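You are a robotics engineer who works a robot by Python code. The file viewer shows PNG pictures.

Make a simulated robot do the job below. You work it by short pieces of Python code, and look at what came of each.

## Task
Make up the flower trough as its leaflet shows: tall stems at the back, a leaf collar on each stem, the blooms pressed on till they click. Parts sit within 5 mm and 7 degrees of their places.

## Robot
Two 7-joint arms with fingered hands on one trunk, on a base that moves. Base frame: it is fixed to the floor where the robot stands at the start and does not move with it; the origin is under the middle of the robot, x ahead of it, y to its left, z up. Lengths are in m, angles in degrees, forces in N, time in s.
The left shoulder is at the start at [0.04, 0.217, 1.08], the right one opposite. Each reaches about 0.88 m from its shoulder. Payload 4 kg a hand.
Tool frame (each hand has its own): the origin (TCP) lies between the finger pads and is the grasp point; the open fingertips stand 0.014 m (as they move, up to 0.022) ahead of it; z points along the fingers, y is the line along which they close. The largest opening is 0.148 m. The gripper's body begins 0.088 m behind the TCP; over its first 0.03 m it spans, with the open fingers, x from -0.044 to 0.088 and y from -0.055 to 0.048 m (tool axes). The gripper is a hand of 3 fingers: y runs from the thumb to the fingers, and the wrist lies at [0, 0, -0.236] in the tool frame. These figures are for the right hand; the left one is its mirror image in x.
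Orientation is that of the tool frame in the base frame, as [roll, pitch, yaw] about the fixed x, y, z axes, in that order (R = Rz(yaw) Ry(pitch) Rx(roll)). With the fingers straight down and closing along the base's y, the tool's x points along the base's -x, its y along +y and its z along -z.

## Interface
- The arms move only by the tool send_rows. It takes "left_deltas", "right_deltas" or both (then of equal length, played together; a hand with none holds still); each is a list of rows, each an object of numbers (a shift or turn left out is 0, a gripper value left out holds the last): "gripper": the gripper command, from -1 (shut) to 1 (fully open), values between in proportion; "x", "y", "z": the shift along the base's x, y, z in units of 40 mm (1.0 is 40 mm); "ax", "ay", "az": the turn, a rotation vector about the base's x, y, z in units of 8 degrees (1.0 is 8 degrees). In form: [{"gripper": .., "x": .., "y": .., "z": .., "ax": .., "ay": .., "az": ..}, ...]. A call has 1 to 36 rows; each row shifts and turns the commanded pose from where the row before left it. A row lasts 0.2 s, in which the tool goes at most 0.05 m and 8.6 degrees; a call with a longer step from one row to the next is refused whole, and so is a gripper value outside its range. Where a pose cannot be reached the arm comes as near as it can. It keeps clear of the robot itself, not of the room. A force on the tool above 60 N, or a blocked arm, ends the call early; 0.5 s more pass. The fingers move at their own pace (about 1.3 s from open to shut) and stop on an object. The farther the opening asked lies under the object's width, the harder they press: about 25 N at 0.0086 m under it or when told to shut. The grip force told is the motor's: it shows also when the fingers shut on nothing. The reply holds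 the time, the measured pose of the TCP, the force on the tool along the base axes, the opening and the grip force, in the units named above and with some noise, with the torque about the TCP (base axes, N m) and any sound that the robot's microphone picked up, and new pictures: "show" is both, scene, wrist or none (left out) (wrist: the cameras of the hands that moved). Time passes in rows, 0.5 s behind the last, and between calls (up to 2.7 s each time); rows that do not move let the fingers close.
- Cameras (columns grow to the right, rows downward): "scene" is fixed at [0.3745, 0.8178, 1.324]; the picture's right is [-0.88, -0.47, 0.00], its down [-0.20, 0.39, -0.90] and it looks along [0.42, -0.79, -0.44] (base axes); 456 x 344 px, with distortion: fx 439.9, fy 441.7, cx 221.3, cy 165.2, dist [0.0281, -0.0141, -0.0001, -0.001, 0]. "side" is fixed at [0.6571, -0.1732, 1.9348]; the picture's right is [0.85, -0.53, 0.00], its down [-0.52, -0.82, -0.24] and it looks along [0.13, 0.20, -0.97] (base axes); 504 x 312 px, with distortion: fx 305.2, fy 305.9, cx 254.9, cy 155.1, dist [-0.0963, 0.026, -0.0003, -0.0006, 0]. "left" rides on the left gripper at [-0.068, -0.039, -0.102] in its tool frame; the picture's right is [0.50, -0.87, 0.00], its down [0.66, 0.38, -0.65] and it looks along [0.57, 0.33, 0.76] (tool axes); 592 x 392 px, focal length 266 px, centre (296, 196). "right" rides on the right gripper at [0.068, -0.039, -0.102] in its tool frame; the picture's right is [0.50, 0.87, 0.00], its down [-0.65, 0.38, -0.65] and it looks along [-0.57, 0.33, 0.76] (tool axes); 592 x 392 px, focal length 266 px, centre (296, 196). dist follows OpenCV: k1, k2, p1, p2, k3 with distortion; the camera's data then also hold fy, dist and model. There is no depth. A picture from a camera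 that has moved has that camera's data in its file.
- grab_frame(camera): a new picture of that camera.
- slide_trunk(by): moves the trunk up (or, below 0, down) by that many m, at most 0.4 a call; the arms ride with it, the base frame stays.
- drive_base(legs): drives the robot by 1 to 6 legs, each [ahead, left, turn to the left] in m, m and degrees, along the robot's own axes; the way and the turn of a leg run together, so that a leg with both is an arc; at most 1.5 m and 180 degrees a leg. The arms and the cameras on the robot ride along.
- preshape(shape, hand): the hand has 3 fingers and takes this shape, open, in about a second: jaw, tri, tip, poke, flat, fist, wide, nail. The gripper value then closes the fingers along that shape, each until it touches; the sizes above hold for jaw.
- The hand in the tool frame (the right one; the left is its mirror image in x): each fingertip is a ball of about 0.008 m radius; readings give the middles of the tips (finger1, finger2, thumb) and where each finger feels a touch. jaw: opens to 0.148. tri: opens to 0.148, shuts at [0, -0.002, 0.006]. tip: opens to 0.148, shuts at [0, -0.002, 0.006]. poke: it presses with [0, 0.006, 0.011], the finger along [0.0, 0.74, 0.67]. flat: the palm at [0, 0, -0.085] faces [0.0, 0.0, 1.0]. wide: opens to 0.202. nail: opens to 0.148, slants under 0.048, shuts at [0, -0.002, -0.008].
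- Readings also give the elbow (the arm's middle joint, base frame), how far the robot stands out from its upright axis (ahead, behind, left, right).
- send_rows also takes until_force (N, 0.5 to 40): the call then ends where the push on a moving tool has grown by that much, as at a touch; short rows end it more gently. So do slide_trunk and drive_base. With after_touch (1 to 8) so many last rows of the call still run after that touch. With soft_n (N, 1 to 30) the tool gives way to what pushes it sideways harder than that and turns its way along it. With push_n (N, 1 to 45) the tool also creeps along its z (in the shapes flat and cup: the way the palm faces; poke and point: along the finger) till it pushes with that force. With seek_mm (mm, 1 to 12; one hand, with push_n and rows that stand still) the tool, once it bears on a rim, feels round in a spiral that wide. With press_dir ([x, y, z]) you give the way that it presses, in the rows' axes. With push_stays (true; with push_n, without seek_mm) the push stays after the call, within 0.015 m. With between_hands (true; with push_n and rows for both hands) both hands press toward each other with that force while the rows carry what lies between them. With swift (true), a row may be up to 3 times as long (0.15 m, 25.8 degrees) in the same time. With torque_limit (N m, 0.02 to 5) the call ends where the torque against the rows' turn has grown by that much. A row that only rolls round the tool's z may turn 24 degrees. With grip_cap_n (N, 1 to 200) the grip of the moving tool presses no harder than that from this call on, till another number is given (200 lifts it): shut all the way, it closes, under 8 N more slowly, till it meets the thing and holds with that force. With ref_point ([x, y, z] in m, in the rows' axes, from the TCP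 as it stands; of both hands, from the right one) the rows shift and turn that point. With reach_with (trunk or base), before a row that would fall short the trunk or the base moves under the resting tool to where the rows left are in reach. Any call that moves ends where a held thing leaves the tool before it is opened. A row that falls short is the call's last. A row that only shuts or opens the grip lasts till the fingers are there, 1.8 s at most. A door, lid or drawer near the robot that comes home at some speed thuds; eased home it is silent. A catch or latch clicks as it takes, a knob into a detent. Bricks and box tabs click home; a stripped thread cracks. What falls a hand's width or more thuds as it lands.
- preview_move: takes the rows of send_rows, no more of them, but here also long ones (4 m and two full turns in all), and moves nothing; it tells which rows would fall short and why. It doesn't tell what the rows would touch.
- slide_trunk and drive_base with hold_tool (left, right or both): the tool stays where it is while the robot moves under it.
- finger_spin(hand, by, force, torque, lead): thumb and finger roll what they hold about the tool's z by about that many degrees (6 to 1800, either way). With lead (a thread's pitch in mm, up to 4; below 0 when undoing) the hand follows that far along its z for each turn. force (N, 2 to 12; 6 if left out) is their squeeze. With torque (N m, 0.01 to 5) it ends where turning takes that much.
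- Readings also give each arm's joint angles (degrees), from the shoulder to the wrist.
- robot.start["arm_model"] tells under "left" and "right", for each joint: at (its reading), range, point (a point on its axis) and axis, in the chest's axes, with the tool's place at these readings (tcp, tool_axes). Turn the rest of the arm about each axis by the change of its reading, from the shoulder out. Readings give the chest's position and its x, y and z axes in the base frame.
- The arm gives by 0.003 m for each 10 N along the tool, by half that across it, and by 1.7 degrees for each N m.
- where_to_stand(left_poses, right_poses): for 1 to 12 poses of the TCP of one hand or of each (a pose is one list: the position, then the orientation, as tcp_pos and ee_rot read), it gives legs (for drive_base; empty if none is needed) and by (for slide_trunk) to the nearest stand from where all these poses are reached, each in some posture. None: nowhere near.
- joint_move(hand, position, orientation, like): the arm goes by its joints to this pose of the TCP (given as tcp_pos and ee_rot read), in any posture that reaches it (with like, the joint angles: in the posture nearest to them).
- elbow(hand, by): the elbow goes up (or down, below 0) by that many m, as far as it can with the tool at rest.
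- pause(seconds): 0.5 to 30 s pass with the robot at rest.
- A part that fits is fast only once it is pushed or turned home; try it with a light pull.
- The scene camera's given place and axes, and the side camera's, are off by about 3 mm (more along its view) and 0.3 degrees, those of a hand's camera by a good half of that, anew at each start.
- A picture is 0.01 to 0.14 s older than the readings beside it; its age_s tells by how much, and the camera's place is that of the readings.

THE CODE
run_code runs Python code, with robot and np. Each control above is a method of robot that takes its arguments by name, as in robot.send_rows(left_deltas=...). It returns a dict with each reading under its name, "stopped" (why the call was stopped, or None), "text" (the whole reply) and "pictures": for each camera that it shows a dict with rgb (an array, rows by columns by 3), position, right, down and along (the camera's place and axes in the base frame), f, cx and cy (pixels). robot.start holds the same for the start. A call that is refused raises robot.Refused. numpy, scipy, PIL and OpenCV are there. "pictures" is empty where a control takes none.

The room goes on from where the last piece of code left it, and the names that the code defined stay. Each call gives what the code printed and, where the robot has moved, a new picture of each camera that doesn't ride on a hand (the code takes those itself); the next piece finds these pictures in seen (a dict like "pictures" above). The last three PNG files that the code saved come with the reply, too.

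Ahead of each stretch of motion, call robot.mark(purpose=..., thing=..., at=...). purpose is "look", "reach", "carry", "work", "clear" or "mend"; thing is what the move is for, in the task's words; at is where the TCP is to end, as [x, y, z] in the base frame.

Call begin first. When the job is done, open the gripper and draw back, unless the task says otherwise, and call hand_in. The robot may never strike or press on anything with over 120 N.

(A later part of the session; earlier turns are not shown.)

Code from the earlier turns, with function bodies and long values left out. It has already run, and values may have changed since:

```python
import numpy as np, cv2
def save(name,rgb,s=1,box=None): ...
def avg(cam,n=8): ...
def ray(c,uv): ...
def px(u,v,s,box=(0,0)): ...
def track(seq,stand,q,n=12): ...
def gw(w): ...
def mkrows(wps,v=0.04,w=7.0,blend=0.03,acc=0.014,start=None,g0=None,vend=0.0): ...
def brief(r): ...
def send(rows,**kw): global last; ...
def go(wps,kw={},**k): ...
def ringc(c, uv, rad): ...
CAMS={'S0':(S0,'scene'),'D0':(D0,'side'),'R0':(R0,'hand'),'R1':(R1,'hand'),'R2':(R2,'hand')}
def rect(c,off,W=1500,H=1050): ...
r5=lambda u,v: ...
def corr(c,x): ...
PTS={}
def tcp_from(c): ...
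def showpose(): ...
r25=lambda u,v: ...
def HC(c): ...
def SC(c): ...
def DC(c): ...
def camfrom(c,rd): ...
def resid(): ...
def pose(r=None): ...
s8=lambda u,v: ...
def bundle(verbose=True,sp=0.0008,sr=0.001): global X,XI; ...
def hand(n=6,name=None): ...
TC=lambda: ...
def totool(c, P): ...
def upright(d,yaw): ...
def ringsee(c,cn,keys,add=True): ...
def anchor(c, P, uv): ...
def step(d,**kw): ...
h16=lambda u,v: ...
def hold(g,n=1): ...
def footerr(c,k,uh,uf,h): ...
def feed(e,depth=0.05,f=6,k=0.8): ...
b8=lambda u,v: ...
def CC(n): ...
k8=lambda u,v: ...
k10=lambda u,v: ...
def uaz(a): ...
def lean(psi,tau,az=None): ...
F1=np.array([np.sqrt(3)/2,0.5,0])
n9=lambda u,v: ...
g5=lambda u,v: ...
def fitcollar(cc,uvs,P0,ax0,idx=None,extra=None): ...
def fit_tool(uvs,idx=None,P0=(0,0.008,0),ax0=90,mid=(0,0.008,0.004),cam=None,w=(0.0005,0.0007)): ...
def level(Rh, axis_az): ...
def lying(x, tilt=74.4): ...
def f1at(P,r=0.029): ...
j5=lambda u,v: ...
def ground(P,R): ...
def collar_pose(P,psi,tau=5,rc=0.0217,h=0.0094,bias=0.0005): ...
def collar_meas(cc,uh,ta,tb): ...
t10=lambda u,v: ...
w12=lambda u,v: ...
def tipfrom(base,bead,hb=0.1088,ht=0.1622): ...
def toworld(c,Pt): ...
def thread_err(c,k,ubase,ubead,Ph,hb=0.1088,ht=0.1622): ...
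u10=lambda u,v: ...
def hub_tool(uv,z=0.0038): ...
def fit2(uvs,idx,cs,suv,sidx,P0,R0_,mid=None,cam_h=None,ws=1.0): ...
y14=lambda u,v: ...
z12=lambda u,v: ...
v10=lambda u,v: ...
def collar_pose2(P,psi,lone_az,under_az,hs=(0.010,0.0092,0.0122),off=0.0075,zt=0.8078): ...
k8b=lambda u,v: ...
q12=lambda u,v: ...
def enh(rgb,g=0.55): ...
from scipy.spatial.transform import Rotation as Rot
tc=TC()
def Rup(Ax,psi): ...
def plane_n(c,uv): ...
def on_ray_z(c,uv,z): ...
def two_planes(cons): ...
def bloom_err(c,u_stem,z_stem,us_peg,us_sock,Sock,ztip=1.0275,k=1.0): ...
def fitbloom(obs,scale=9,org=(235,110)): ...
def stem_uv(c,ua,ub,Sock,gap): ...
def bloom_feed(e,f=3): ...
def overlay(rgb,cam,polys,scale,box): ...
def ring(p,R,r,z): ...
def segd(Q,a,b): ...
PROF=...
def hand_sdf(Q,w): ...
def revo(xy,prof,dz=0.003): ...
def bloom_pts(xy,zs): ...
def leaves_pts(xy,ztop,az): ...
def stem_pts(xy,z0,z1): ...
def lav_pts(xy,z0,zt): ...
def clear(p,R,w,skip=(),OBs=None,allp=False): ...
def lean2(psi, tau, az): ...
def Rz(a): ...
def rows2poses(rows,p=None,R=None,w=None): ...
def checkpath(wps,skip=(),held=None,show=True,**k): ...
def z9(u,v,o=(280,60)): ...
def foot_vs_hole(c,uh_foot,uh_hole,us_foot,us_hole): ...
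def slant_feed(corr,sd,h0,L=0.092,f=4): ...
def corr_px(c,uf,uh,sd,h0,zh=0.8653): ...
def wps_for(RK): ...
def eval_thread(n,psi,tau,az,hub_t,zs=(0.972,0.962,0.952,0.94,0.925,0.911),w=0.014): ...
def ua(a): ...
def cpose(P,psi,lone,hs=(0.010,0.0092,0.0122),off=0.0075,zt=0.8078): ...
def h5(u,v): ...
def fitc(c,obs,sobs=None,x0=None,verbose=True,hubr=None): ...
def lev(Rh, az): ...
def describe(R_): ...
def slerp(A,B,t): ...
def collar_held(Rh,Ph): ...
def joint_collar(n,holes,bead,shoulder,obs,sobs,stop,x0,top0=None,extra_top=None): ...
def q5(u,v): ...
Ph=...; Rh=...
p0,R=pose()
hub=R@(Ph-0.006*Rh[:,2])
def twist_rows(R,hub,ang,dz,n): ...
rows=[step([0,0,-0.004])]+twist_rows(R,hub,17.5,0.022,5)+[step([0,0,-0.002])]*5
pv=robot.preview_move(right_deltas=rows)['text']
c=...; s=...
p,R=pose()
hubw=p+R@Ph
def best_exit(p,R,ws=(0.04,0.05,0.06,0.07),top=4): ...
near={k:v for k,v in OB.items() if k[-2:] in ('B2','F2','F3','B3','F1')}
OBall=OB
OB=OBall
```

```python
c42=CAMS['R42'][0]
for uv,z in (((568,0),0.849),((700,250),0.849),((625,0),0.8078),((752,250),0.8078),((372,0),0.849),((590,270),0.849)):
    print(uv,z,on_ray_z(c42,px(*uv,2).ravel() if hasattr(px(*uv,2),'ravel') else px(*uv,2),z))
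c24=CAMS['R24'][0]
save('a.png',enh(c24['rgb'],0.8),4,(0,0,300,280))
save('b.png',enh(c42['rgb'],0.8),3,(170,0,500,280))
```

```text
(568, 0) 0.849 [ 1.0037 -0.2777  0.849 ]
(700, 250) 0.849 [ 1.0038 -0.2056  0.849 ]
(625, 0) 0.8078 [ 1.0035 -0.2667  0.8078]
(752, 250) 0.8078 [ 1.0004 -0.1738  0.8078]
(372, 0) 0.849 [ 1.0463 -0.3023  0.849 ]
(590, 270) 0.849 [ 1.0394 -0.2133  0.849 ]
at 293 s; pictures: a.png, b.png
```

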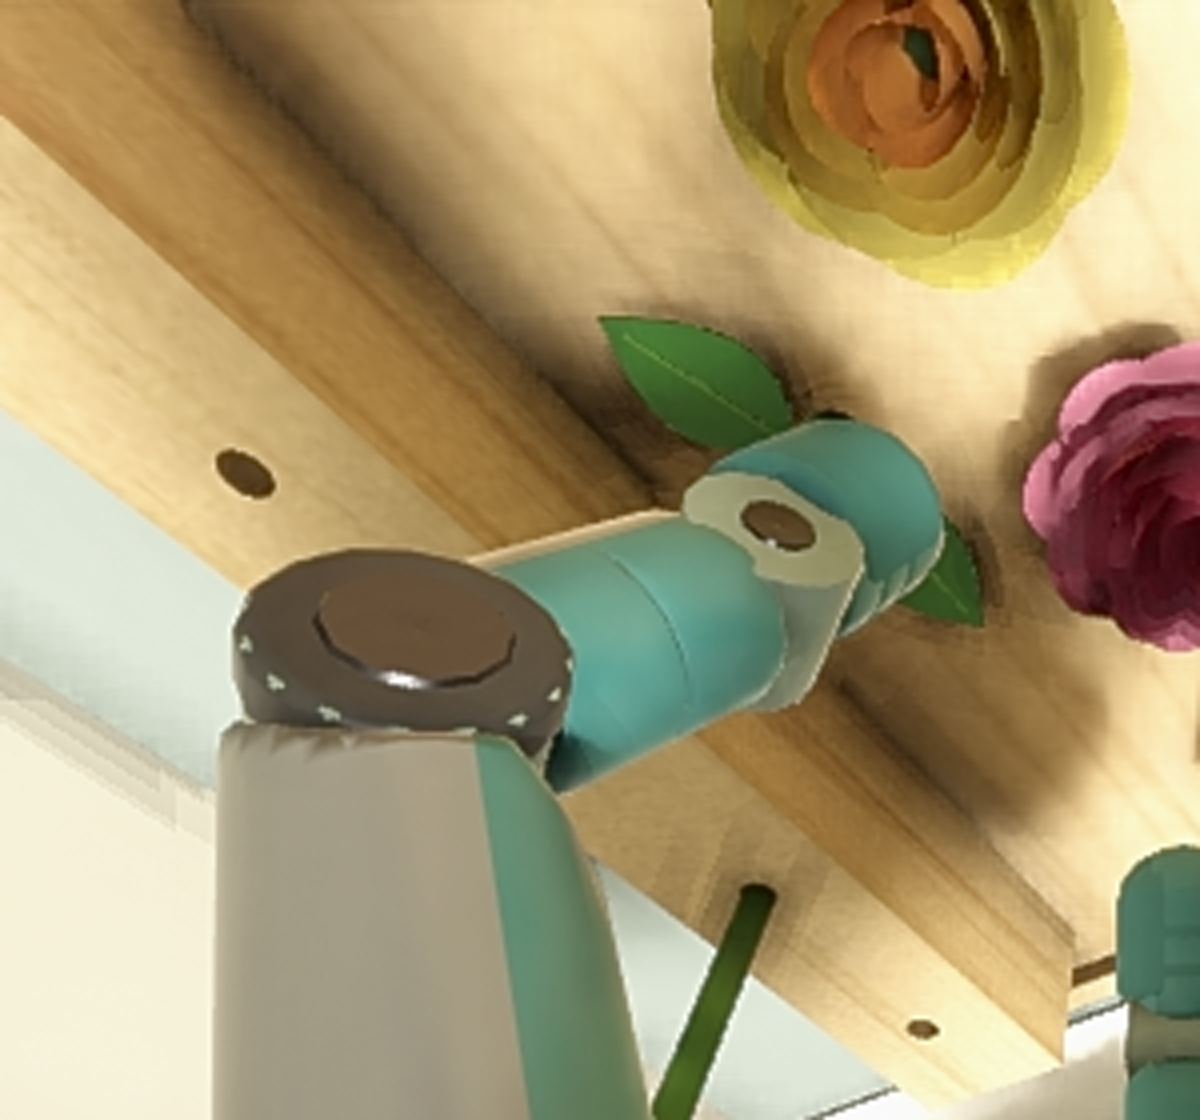

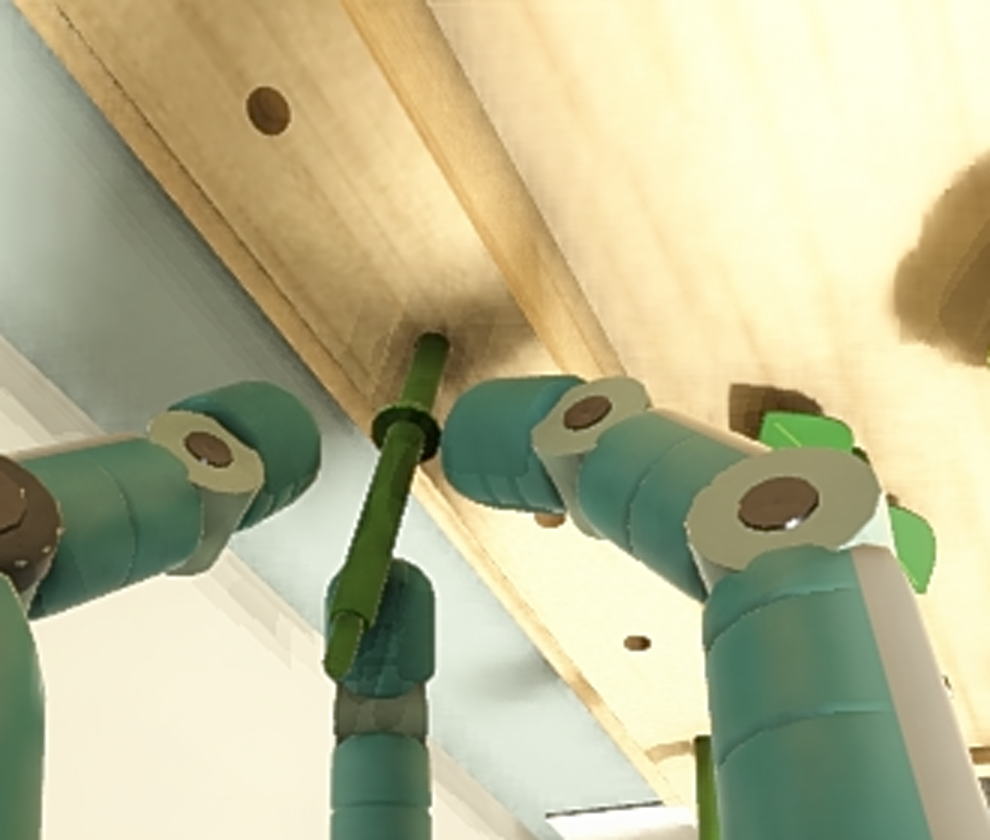

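```python
for uv,z in (((185,0),0.8078),((655,500),0.8078),((1075,935),0.8078),((0,112),0.849),((470,560),0.849),((1062,1065),0.849),((598,318),0.8249),((983,626),0.8249),((245,473),0.849)):
    print(uv,z,on_ray_z(c24,np.ravel(px(*uv,4)),z))
print(on_ray_z(c42,np.ravel(px(560,372,3,(170,0))),0.849))
```

```text
(185, 0) 0.8078 [ 0.9999 -0.2169  0.8078]
(655, 500) 0.8078 [ 0.9962 -0.1294  0.8078]
(1075, 935) 0.8078 [0.9875 0.014  0.8078]
(0, 112) 0.849 [ 1.0006 -0.209   0.849 ]
(470, 560) 0.849 [ 1.0004 -0.1428  0.849 ]
(1062, 1065) 0.849 [0.9869 0.0132 0.849 ]
(598, 318) 0.8249 [ 0.9699 -0.1593  0.8249]
(983, 626) 0.8249 [ 0.9477 -0.0862  0.8249]
(245, 473) 0.849 [ 1.0179 -0.1673  0.849 ]
[ 0.9999 -0.2047  0.849 ]
at 293 s; pictures: none, as the robot has not moved
```

```python
def on_plane(uv,nrm,d):
    o=np.array(tc['position']); r_=np.ravel(ray(tc,np.array(uv,float))); t=(d-o@nrm)/(r_@nrm); return o+t*r_
nrm=np.array([0.5,-0.866,0])
for w,dj,kn in ((0.064,(825,237),(962,318)),(0.046,(780,255),(917,325)),(0.024,(732,275),(858,335)),(0.0045,(680,283.5),(None))):
    for hw in (0.009,0.0105):
        out=[]
        for uv in (dj,kn):
            if uv is None: continue
            P=on_plane(np.ravel(px(*uv,2)),nrm,hw); out.append((round(P@F1,4),round(P[2],4)))
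        print(w,hw,'tip r',w/2+0.008,out)
# width of f2 seen from the camera
for uv in ((560,470),(627,470),(562,565),(625,565)):
    print(np.ravel(ray(tc,np.ravel(px(*uv,2)))))
```

```text
0.064 0.009 tip r 0.04 [(np.float64(0.0549), np.float64(-0.0094)), (np.float64(0.0621), np.float64(-0.0424))]
0.064 0.0105 tip r 0.04 [(np.float64(0.0544), np.float64(-0.0118)), (np.float64(0.0615), np.float64(-0.044))]
0.046 0.009 tip r 0.031 [(np.float64(0.0466), np.float64(-0.0084)), (np.float64(0.0573), np.float64(-0.0405))]
0.046 0.0105 tip r 0.031 [(np.float64(0.0464), np.float64(-0.0108)), (np.float64(0.0568), np.float64(-0.0421))]
0.024 0.009 tip r 0.02 [(np.float64(0.0372), np.float64(-0.0076)), (np.float64(0.0502), np.float64(-0.0379))]
0.024 0.0105 tip r 0.02 [(np.float64(0.0372), np.float64(-0.01)), (np.float64(0.0499), np.float64(-0.0395))]
0.0045 0.009 tip r 0.01025 [(np.float64(0.0268), np.float64(-0.0017))]
0.0045 0.0105 tip r 0.01025 [(np.float64(0.0271), np.float64(-0.0043))]
[-0.6801  0.3297  0.6548]
[-0.6173  0.4368  0.6543]
[-0.7632  0.3845  0.5193]
[-0.7065  0.4813  0.5189]
at 293 s; pictures: none, as the robot has not moved
```

```python
def hand_sdf(Q,w):
    rt=w/2+0.008; out={}
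    for nm,a in (('f1',30),('f2',150),('th',270)):
        u=np.array([np.cos(np.radians(a)),np.sin(np.radians(a)),0]); z=np.array([0,0,1.])
        ch=[u*0.036-0.092*z,u*(0.038+0.6*rt)-0.039*z,u*(rt+0.016)-0.007*z,u*rt+0.006*z]
        out[nm]=np.min([segd(Q,ch[0],ch[1])-0.011,segd(Q,ch[1],ch[2])-0.0098,segd(Q,ch[2],ch[3])-0.0093],axis=0)
    q2=np.c_[np.hypot(Q[:,0],Q[:,1]),Q[:,2]]
    d=np.min([segd(q2,PROF[i],PROF[i+1]) for i in range(len(PROF)-1)],axis=0)
    ins=(q2[:,1]<-0.085)&(q2[:,1]>-0.28)&(q2[:,0]<np.interp(-q2[:,1],-PROF[1:-1,1],PROF[1:-1,0]))
    out['palm']=np.where(ins,-d,d)
    cc_=np.array([0.072,-0.0415,-0.108])
    out['cam']=np.minimum(np.linalg.norm(Q-cc_,axis=1)-0.017,segd(Q,np.array([0,0,-0.116]),cc_)-0.006)
    return out
Rh2=Rz(120)@Rh; Ph2=Rz(120)@Ph
for n,(A,B) in (('F1',(Rh2,Ph2)),('F3',(Rh,Ph)),('F3',(Rh2,Ph2))):
  P=np.array(PTS[n])
  for az in (40,55,70,85,100,113):
    for tl in (0,6):
        R_=Rot.from_rotvec(np.radians(tl)*ua(273.5)).as_matrix()@lev(A,az)
        cl=[clear(np.array([P[0],P[1],z])-R_@B,R_,0.012,skip=('stem'+n,)) for z in (0.972,0.96,0.945,0.93,0.913)]
        print(n,az,tl,describe(R_),min(cl),'seat',cl[-1],'open',clear(np.array([P[0],P[1],0.913])-R_@B,R_,0.04,skip=('stem'+n,)))
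```

```text
F1 40 0 {'lean': np.float64(28.8), 'az': 197, 'psi': 347} (2.2, 'pinkB1', 'cam') seat (2.2, 'pinkB1', 'cam') open (2.2, 'pinkB1', 'cam')
F1 40 6 {'lean': np.float64(34.6), 'az': 195, 'psi': 345} (16.1, 'pinkB1', 'cam') seat (16.1, 'pinkB1', 'cam') open (8.1, 'leafF2', 'f1')
F1 55 0 {'lean': np.float64(28.8), 'az': 212, 'psi': 2} (4.4, 'pinkB1', 'cam') seat (4.4, 'pinkB1', 'cam') open (4.4, 'pinkB1', 'cam')
F1 55 6 {'lean': np.float64(34.2), 'az': 208, 'psi': 1} (17.7, 'leafF2', 'f1') seat (17.7, 'leafF2', 'f1') open (15.3, 'leafF2', 'f1')
F1 70 0 {'lean': np.float64(28.8), 'az': 227, 'psi': 17} (7.3, 'pinkB1', 'cam') seat (7.3, 'pinkB1', 'cam') open (7.3, 'pinkB1', 'cam')
F1 70 6 {'lean': np.float64(33.3), 'az': 221, 'psi': 16} (20.8, 'pinkB1', 'cam') seat (20.8, 'pinkB1', 'cam') open (20.8, 'pinkB1', 'cam')
F1 85 0 {'lean': np.float64(28.8), 'az': 242, 'psi': 32} (10.4, 'pinkB1', 'cam') seat (10.4, 'pinkB1', 'cam') open (10.4, 'pinkB1', 'cam')
F1 85 6 {'lean': np.float64(32.3), 'az': 234, 'psi': 32} (13.9, 'pinkB1', 'f1') seat (17.8, 'leafF2', 'f2') open (12.4, 'stemB1', 'f1')
F1 100 0 {'lean': np.float64(28.8), 'az': 257, 'psi': 47} (2.6, 'pinkB2', 'palm') seat (3.2, 'leafF2', 'f2') open (3.0, 'leafF2', 'f2')
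F1 100 6 {'lean': np.float64(30.9), 'az': 248, 'psi': 47} (3.6, 'leafF2', 'f2') seat (3.6, 'leafF2', 'f2') open (2.4, 'leafF2', 'f2')
F1 113 0 {'lean': np.float64(28.8), 'az': 270, 'psi': 60} (-9.6, 'leafF2', 'f2') seat (-9.6, 'leafF2', 'f2') open (-9.0, 'leafF2', 'f2')
F1 113 6 {'lean': np.float64(29.7), 'az': 260, 'psi': 60} (-9.4, 'leafF2', 'f2') seat (-9.4, 'leafF2', 'f2') open (-9.1, 'leafF2', 'f2')
F3 40 0 {'lean': np.float64(28.8), 'az': 197, 'psi': 230} (13.1, 'leafF2', 'f2') seat (13.1, 'leafF2', 'f2') open (3.9, 'leafF2', 'f2')
F3 40 6 {'lean': np.float64(34.6), 'az': 195, 'psi': 231} (12.4, 'leafF2', 'f2') seat (12.4, 'leafF2', 'f2') open (3.2, 'leafF2', 'f2')
F3 55 0 {'lean': np.float64(28.8), 'az': 212, 'psi': 245} (15.4, 'leafF2', 'f2') seat (15.4, 'leafF2', 'f2') open (3.5, 'leafF2', 'f2')
F3 55 6 {'lean': np.float64(34.2), 'az': 208, 'psi': 247} (15.1, 'leafF2', 'f2') seat (15.1, 'leafF2', 'f2') open (2.9, 'leafF2', 'f2')
F3 70 0 {'lean': np.float64(28.8), 'az': 227, 'psi': 260} (19.3, 'leafB3', 'th') seat (20.0, 'leafF2', 'f2') open (10.1, 'leafF2', 'f2')
F3 70 6 {'lean': np.float64(33.3), 'az': 221, 'psi': 263} (20.0, 'leafF2', 'f2') seat (20.0, 'leafF2', 'f2') open (10.2, 'leafF2', 'f2')
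F3 85 0 {'lean': np.float64(28.8), 'az': 242, 'psi': 275} (10.2, 'leafB3', 'th') seat (19.9, 'leafB3', 'th') open (10.7, 'stemB3', 'th')
F3 85 6 {'lean': np.float64(32.3), 'az': 234, 'psi': 278} (13.8, 'pinkB3', 'th') seat (22.6, 'leafB3', 'th') open (12.2, 'stemB3', 'th')
F3 100 0 {'lean': np.float64(28.8), 'az': 257, 'psi': 290} (3.2, 'pinkB3', 'th') seat (12.4, 'leafB3', 'th') open (4.2, 'stemB3', 'th')
F3 100 6 {'lean': np.float64(30.9), 'az': 248, 'psi': 294} (5.3, 'pinkB3', 'th') seat (16.1, 'stemB3', 'th') open (6.5, 'stemB3', 'th')
F3 113 0 {'lean': np.float64(28.8), 'az': 270, 'psi': 303} (-4.4, 'pinkB3', 'th') seat (4.8, 'stemB3', 'th') open (-3.2, 'stemB3', 'th')
F3 113 6 {'lean': np.float64(29.7), 'az': 260, 'psi': 307} (-2.0, 'pinkB3', 'th') seat (9.2, 'stemB3', 'th') open (1.3, 'stemB3', 'th')
F3 40 0 {'lean': np.float64(28.8), 'az': 197, 'psi': 347} (2.1, 'pinkB3', 'cam') seat (2.1, 'pinkB3', 'cam') open (2.1, 'pinkB3', 'cam')
F3 40 6 {'lean': np.float64(34.6), 'az': 195, 'psi': 345} (12.4, 'leafF2', 'th') seat (12.4, 'leafF2', 'th') open (3.2, 'leafF2', 'th')
F3 55 0 {'lean': np.float64(28.8), 'az': 212, 'psi': 2} (4.4, 'pinkB3', 'cam') seat (4.4, 'pinkB3', 'cam') open (3.5, 'leafF2', 'th')
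F3 55 6 {'lean': np.float64(34.2), 'az': 208, 'psi': 1} (15.1, 'leafF2', 'th') seat (15.1, 'leafF2', 'th') open (2.9, 'leafF2', 'th')
F3 70 0 {'lean': np.float64(28.8), 'az': 227, 'psi': 17} (7.2, 'pinkB3', 'cam') seat (7.2, 'pinkB3', 'cam') open (7.2, 'pinkB3', 'cam')
F3 70 6 {'lean': np.float64(33.3), 'az': 221, 'psi': 16} (20.0, 'leafF2', 'th') seat (20.0, 'leafF2', 'th') open (10.2, 'leafF2', 'th')
F3 85 0 {'lean': np.float64(28.8), 'az': 242, 'psi': 32} (10.2, 'leafB3', 'f1') seat (10.3, 'pinkB3', 'cam') open (10.3, 'pinkB3', 'cam')
F3 85 6 {'lean': np.float64(32.3), 'az': 234, 'psi': 32} (13.8, 'pinkB3', 'f1') seat (22.6, 'leafB3', 'f1') open (12.2, 'stemB3', 'f1')
F3 100 0 {'lean': np.float64(28.8), 'az': 257, 'psi': 47} (3.2, 'pinkB3', 'f1') seat (12.4, 'leafB3', 'f1') open (4.2, 'stemB3', 'f1')
F3 100 6 {'lean': np.float64(30.9), 'az': 248, 'psi': 47} (5.3, 'pinkB3', 'f1') seat (16.1, 'stemB3', 'f1') open (6.5, 'stemB3', 'f1')
F3 113 0 {'lean': np.float64(28.8), 'az': 270, 'psi': 60} (-4.4, 'pinkB3', 'f1') seat (4.8, 'stemB3', 'f1') open (-3.2, 'stemB3', 'f1')
F3 113 6 {'lean': np.float64(29.7), 'az': 260, 'psi': 60} (-2.0, 'pinkB3', 'f1') seat (9.2, 'stemB3', 'f1') open (1.3, 'stemB3', 'f1')
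at 293 s; pictures: none, as the robot has not moved
```

```python
p,R=pose()
print(clear(p,R,0.058,allp=True))
robot.mark(purpose='clear',thing='leaf collar on the middle short stem',at=(p+[-0.022,-0.014,0.07]).tolist())
r=send(hold(gw(0.058)),grip_cap_n=15)
c=hand(8); s=avg('scene',16)
save('h.png',enh(c['rgb'],0.6),2)
save('s.png',enh(s['rgb'],0.6),12,(165,140,240,230))
Gc,Rc=cpose(PTS['C4'],171,261)
m=p+ua(222)*0.02+[0,0,0.014]
wps=[(m,R,None,0.012),(m+[-0.006,0,0.06],lean2(250,24,215),None,0.025),((0.705,0.09,1.0),lean2(228,13,190),None),((0.785,-0.04,0.97),lean2(200,5,160),gw(0.043)),(Gc+[0,0.02,0.06],Rc,gw(0.043)),(Gc+[0,0,0.018],Rc,gw(0.043),0.02)]
res=checkpath(wps,blend=0.012); print([x[1] for x in res][:16])
```

```text
[(6.5, 'leafF2', 'f2'), (8.5, 'leafB2', 'th'), (11.8, 'leafB3', 'th'), (14.8, 'stemB2', 'th')]
t 294.7 | tcp_pos [0.7177, 0.2071, 0.912] | ee_rot [-163.0, 25.7, -93.4] | ft_force [-0.6, -0.3, 0.5] | moment [0.02, -0.02, -0.02] | width 0.0581 | grip_force 0.1 | joint angles [84.5, 60.7, -101.8, 133.6, -162.5, 93.0, 120.2]
   >> None ['right_mean force: [-0.09, -0.11, 0.09]', "right joints allow a turn about the tool's z of: [60.0, -320.0]"]
22 rows; worst: [([0.713, 0.203, 0.917], (7.9, 'leafF2', 'f2'), 999), ([0.698, 0.174, 0.989], (8.2, 'pinkB3', 'th'), 999), ([0.702, 0.194, 0.933], (8.7, 'leafB3', 'th'), 999)]
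every row is in reach
right fingertips at the last pose, as now bent (base frame): [[0.769, -0.181, 0.834], [0.832, -0.19, 0.84], [0.792, -0.24, 0.836]]
[(7.9, 'leafF2', 'f2'), (9.6, 'leafB3', 'th'), (8.7, 'leafB3', 'th'), (10.7, 'leafB3', 'th'), (10.6, 'leafB2', 'th'), (13.8, 'leafB2', 'th'), (8.2, 'pinkB3', 'th'), (9.0, 'pinkB3', 'th'), (24.0, 'pinkB3', 'th'), (33.6, 'stemF3', 'f2'), (14.9, 'pinkB3', 'f2'), (14.6, 'pinkB3', 'f2'), (36.2, 'leafB3', 'f2'), (62.7, 'leafB3', 'f2'), (98.6, 'leafB3', 'f2'), (99.0, 'Y1', 'f2')]
at 295 s; pictures: scene, side, h.png, s.png
```

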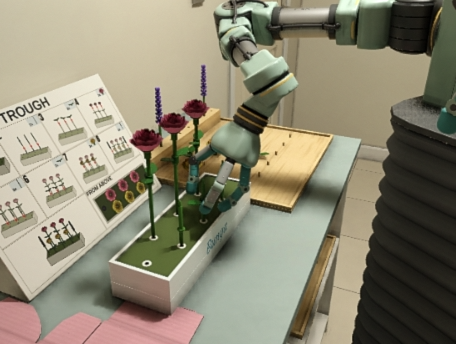

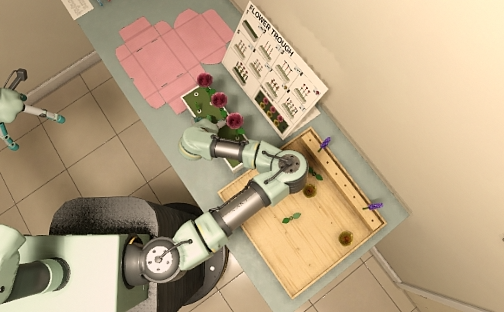

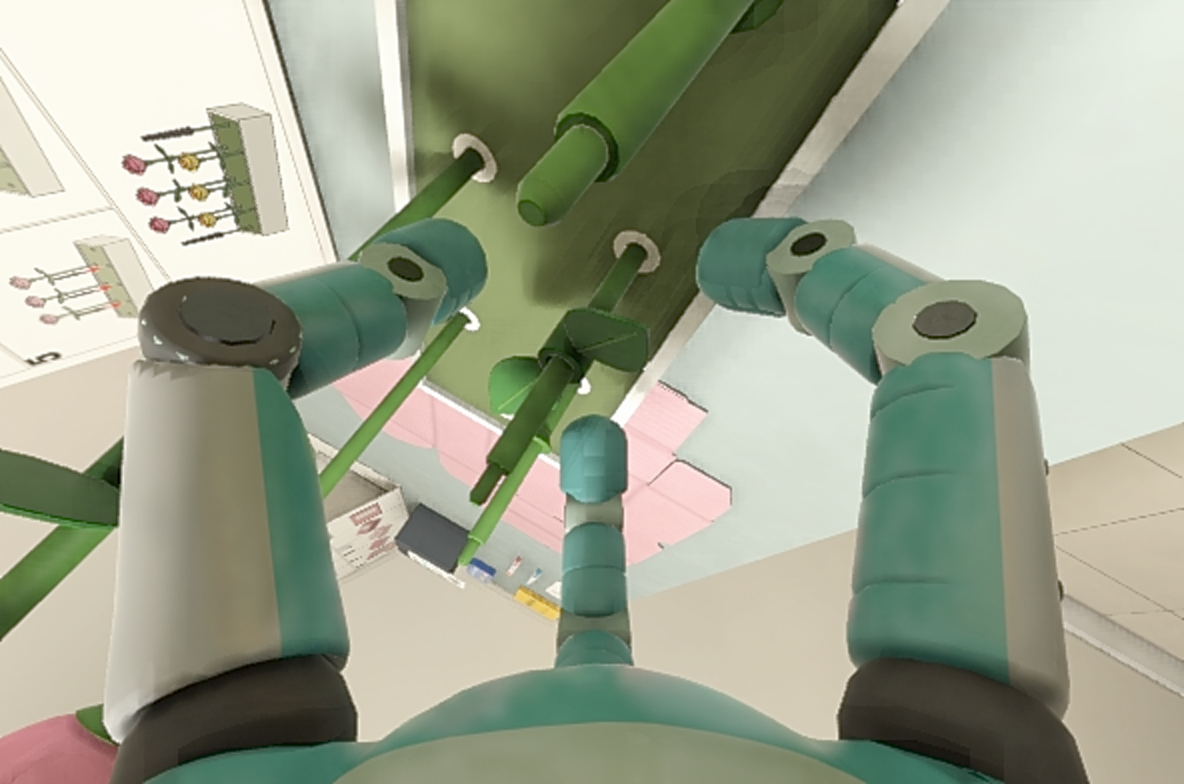

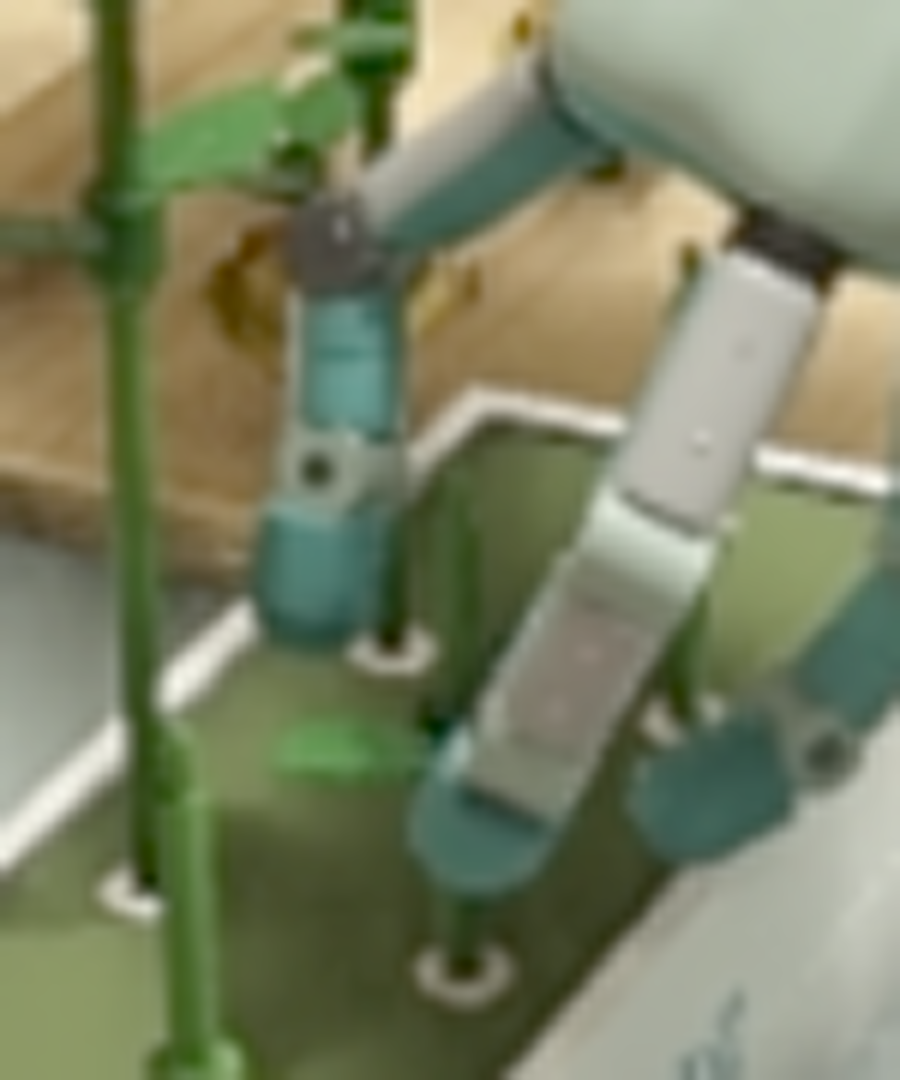

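```python
m=p+ua(215)*0.02+[0,0,0.014]
wps=[(m,R,None,0.012),(m+[-0.016,0,0.058],lean2(246,22,212),None,0.025),((0.695,0.085,0.995),lean2(226,11,185),gw(0.043),0.035),((0.785,-0.045,0.97),lean2(200,5,160),gw(0.043)),(Gc+[0,0.02,0.06],Rc,gw(0.043)),(Gc+[0,0,0.018],Rc,gw(0.043),0.02)]
res=checkpath(wps,blend=0.012); print([x[1][0] for x in res])
assert min(x[1][0] for x in res)>6
robot.mark(purpose='reach',thing='leaf collar',at=Gc.tolist())
r=go(wps,blend=0.012)
c=hand(12,'R55')
save('h.png',enh(c['rgb'],0.7),5,(200,70,400,250))
s=avg('scene',32); s55=s
save('s.png',enh(s['rgb'],0.7),9,(135,150,245,260))
d=avg('side',16); save('d.png',enh(d['rgb'],0.8),10,(175,65,270,175))
```

```text
23 rows; worst: [([0.712, 0.204, 0.917], (8.2, 'leafF2', 'f2'), 999), ([0.705, 0.199, 0.923], (9.8, 'leafF2', 'th'), 999), ([0.699, 0.196, 0.931], (10.1, 'leafF2', 'th'), 999)]
every row is in reach
right fingertips at the last pose, as now bent (base frame): [[0.769, -0.181, 0.834], [0.832, -0.19, 0.839], [0.792, -0.241, 0.835]]
[8.2, 9.8, 10.1, 13.7, 16.6, 18.7, 23.8, 20.9, 22.4, 30.8, 32.4, 26.4, 23.2, 41.1, 65.3, 101.7, 100.1, 86.5, 62.6, 48.9, 40.1, 34.2, 33.2]
t 299.8 | tcp_pos [0.7988, -0.2054, 0.8421] | ee_rot [178.9, 4.7, 171.0] | ft_force [0.1, 1.1, -0.4] | moment [0.01, 0.0, -0.03] | width 0.0427 | grip_force 0.1 | joint angles [97.4, 122.5, -118.7, 124.3, -135.5, 84.9, 140.9]
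   >> None ["right joints allow a turn about the tool's z of: [60.0, -360.0]"]
at 300 s; pictures: scene, side, h.png, s.png, d.png
```

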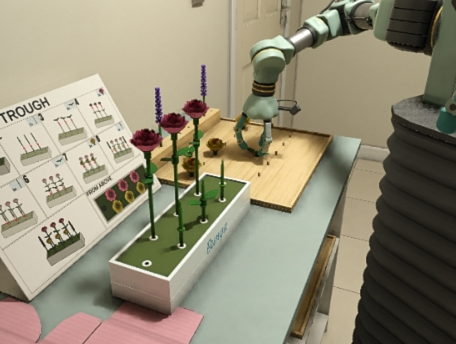

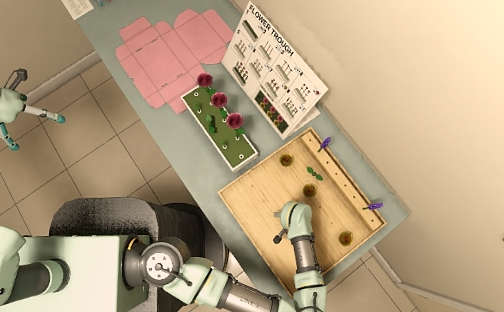

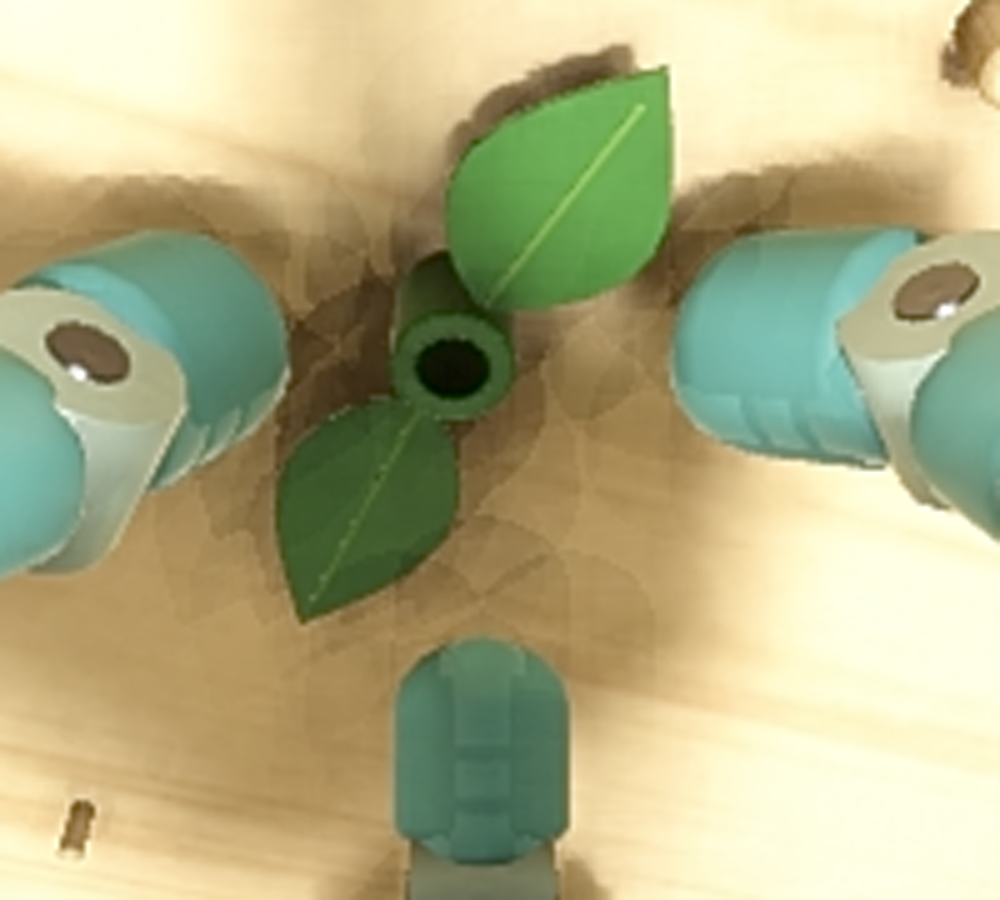

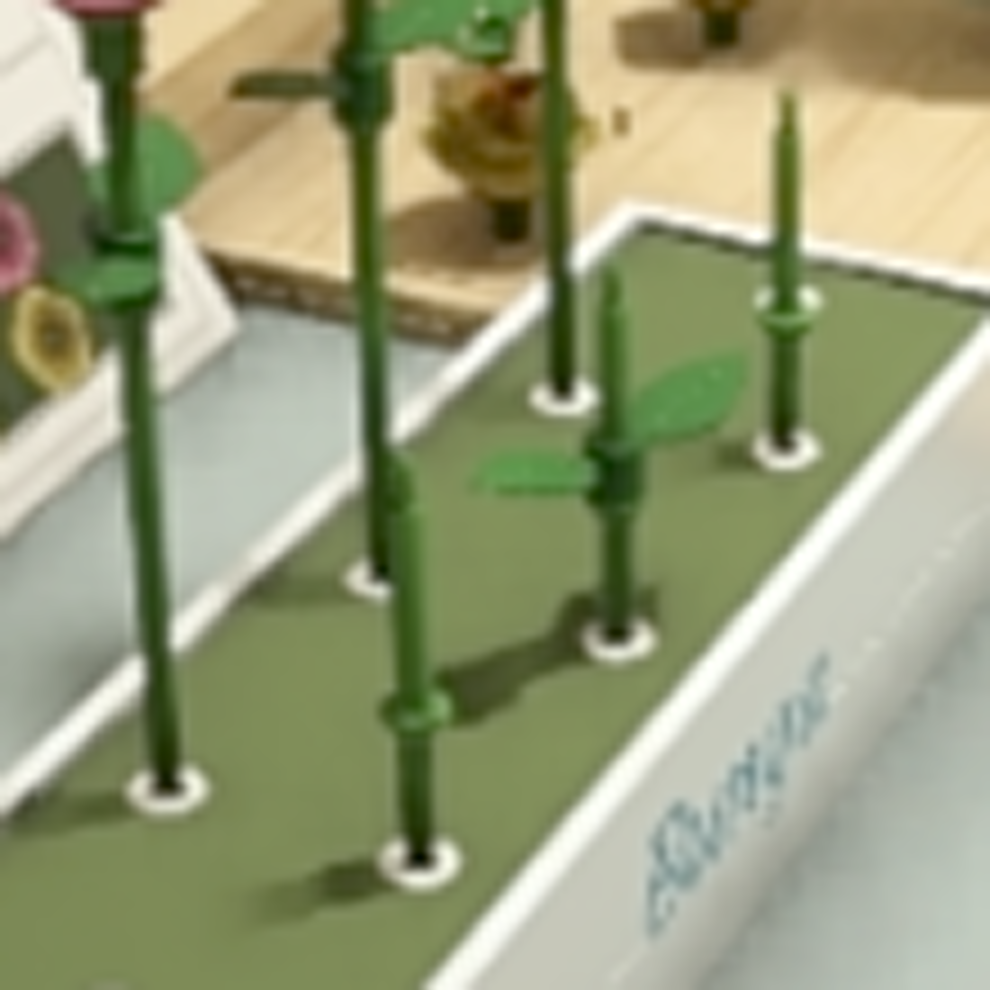

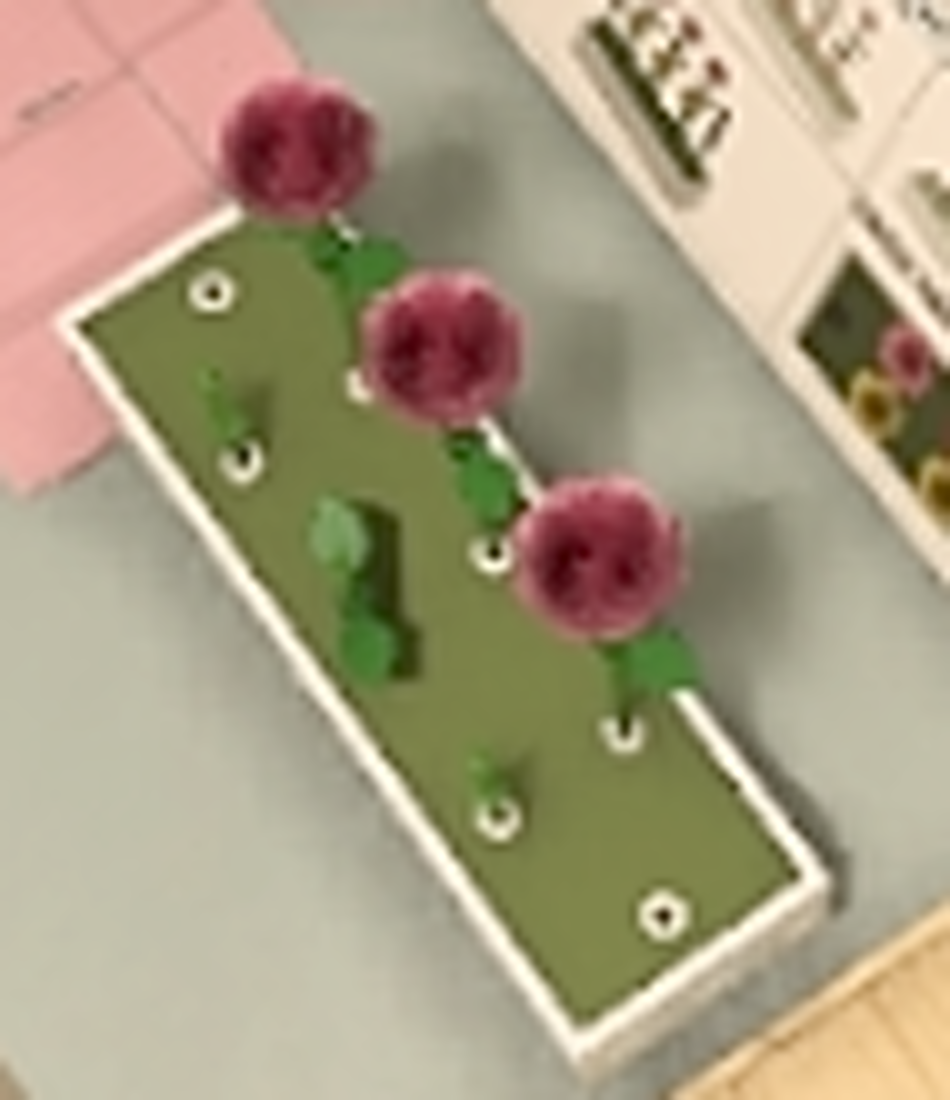

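```python
res_=collar_meas(c,h5(453,367),h5(666,66),h5(303,622))
Gc,Rc=cpose(res_[0],171,261)
p,R=pose(); d=Gc-p; print(d)
rows=[step([d[0],d[1],-0.005]),step([0,0,-0.005]),step([0,0,d[2]+0.010+0.002])]+[step([0,0,-0.0015])]*5
r=send(rows,until_force=1.5)
c=hand(12,'R56')
save('h0.png',enh(c['rgb'],0.7),5,(200,70,400,250))
```

```text
hub [ 0.7939 -0.2108  0.82  ] axis 172.1 span 0.07641130470421795 mid [ 0.7937 -0.2107  0.8249]
[-0.0042  0.002  -0.0179]
t 301.5 | tcp_pos [0.7937, -0.2032, 0.8245] | ee_rot [178.9, 4.6, 171.0] | ft_force [0.1, -0.4, 0.0] | moment [-0.01, 0.02, -0.02] | width 0.0434 | grip_force 0.1 | joint angles [98.6, 122.0, -122.8, 124.2, -137.2, 82.3, 143.4]
   >> stopped in row 6 (right hand): the force on the tool changed by as much as was asked; the commanded pose now lies on the row's line, as far along as the tool got ["right joints allow a turn about the tool's z of: [60.0, -360.0]", "stopped in row 6 (right hand): the force on the tool changed by as much as was asked; the commanded pose now lies on the row's line, as far along as the tool got"]
at 302 s; pictures: scene, side, h0.png
```

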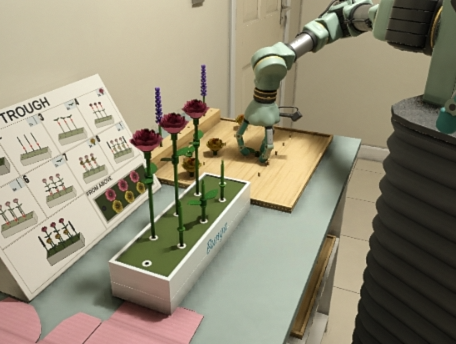

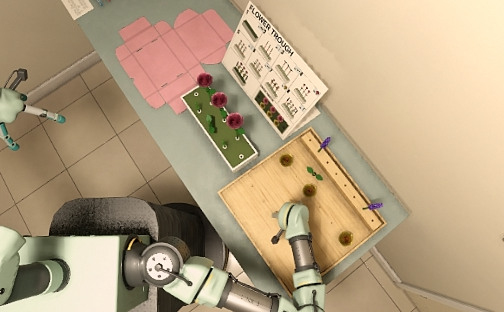

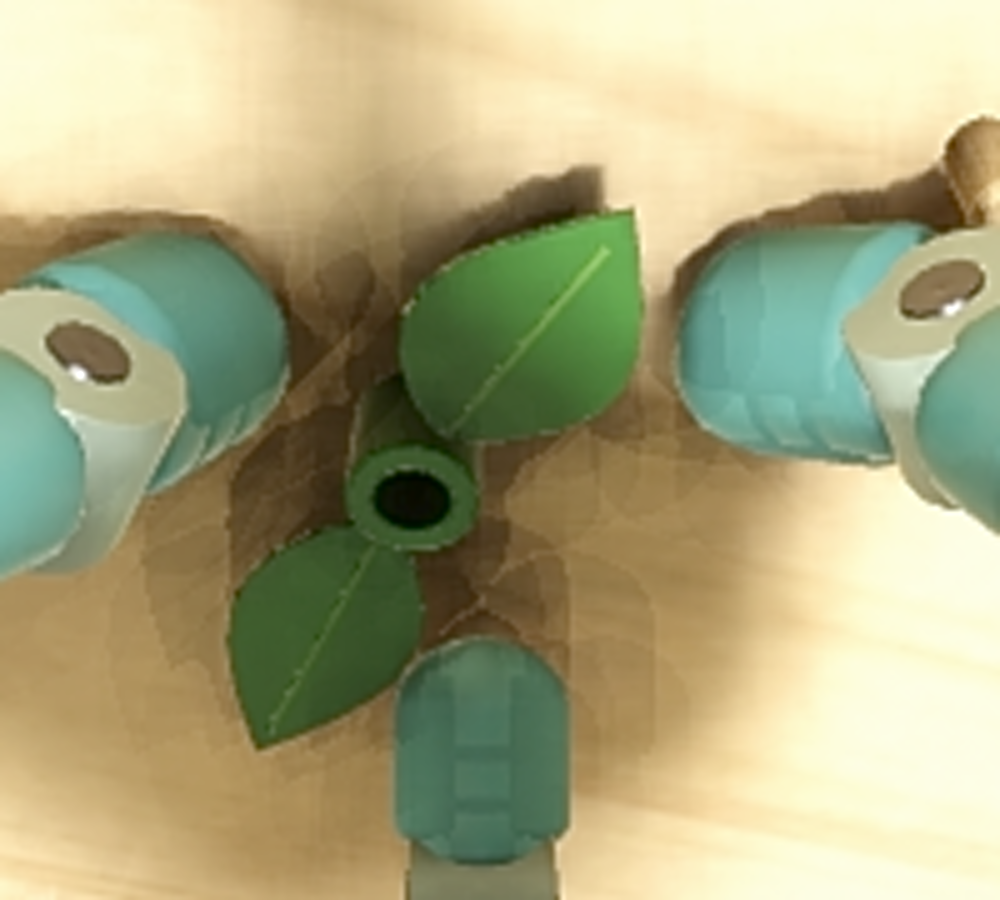

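```python
p,R=pose(); rt_=R@np.array([0.5,0.866,0]); rt_[2]=0
r=send([step(-rt_*0.0012+[0,0,0.0005])]+hold(-1)+hold(-1,2),grip_cap_n=5.5)
print(r['right_fingertips'],r['right_touch'])
c=hand(12,'R57')
save('h.png',enh(c['rgb'],0.7),5,(200,70,400,250))
s=avg('scene',24)
save('s.png',enh(s['rgb'],0.7),14,(228,122,288,172))
```

```text
t 303.5 | tcp_pos [0.7933, -0.2059, 0.8261] | ee_rot [178.9, 4.7, 171.0] | ft_force [-0.3, 0.3, -0.4] | moment [-0.02, 0.02, 0.02] | width 0.015 | grip_force 5.4 | joint angles [98.4, 122.1, -122.6, 124.1, -137.0, 82.3, 143.1]
   >> None ['right_mean force: [-0.17, -0.03, 0.25]', 'right_touch: [[0.0078, 0.0017, -0.0025], [-0.0058, 0.0016, 0.005], [-0.0014, -0.0099, 0.0041]]', "right joints allow a turn about the tool's z of: [60.0, -360.0]"]
[[0.0108, 0.0057, 0.0029], [-0.0078, 0.0071, 0.0047], [-0.0006, -0.0156, 0.0043]] [[0.0078, 0.0017, -0.0025], [-0.0058, 0.0016, 0.005], [-0.0014, -0.0099, 0.0041]]
at 304 s; pictures: scene, side, h.png, s.png
```

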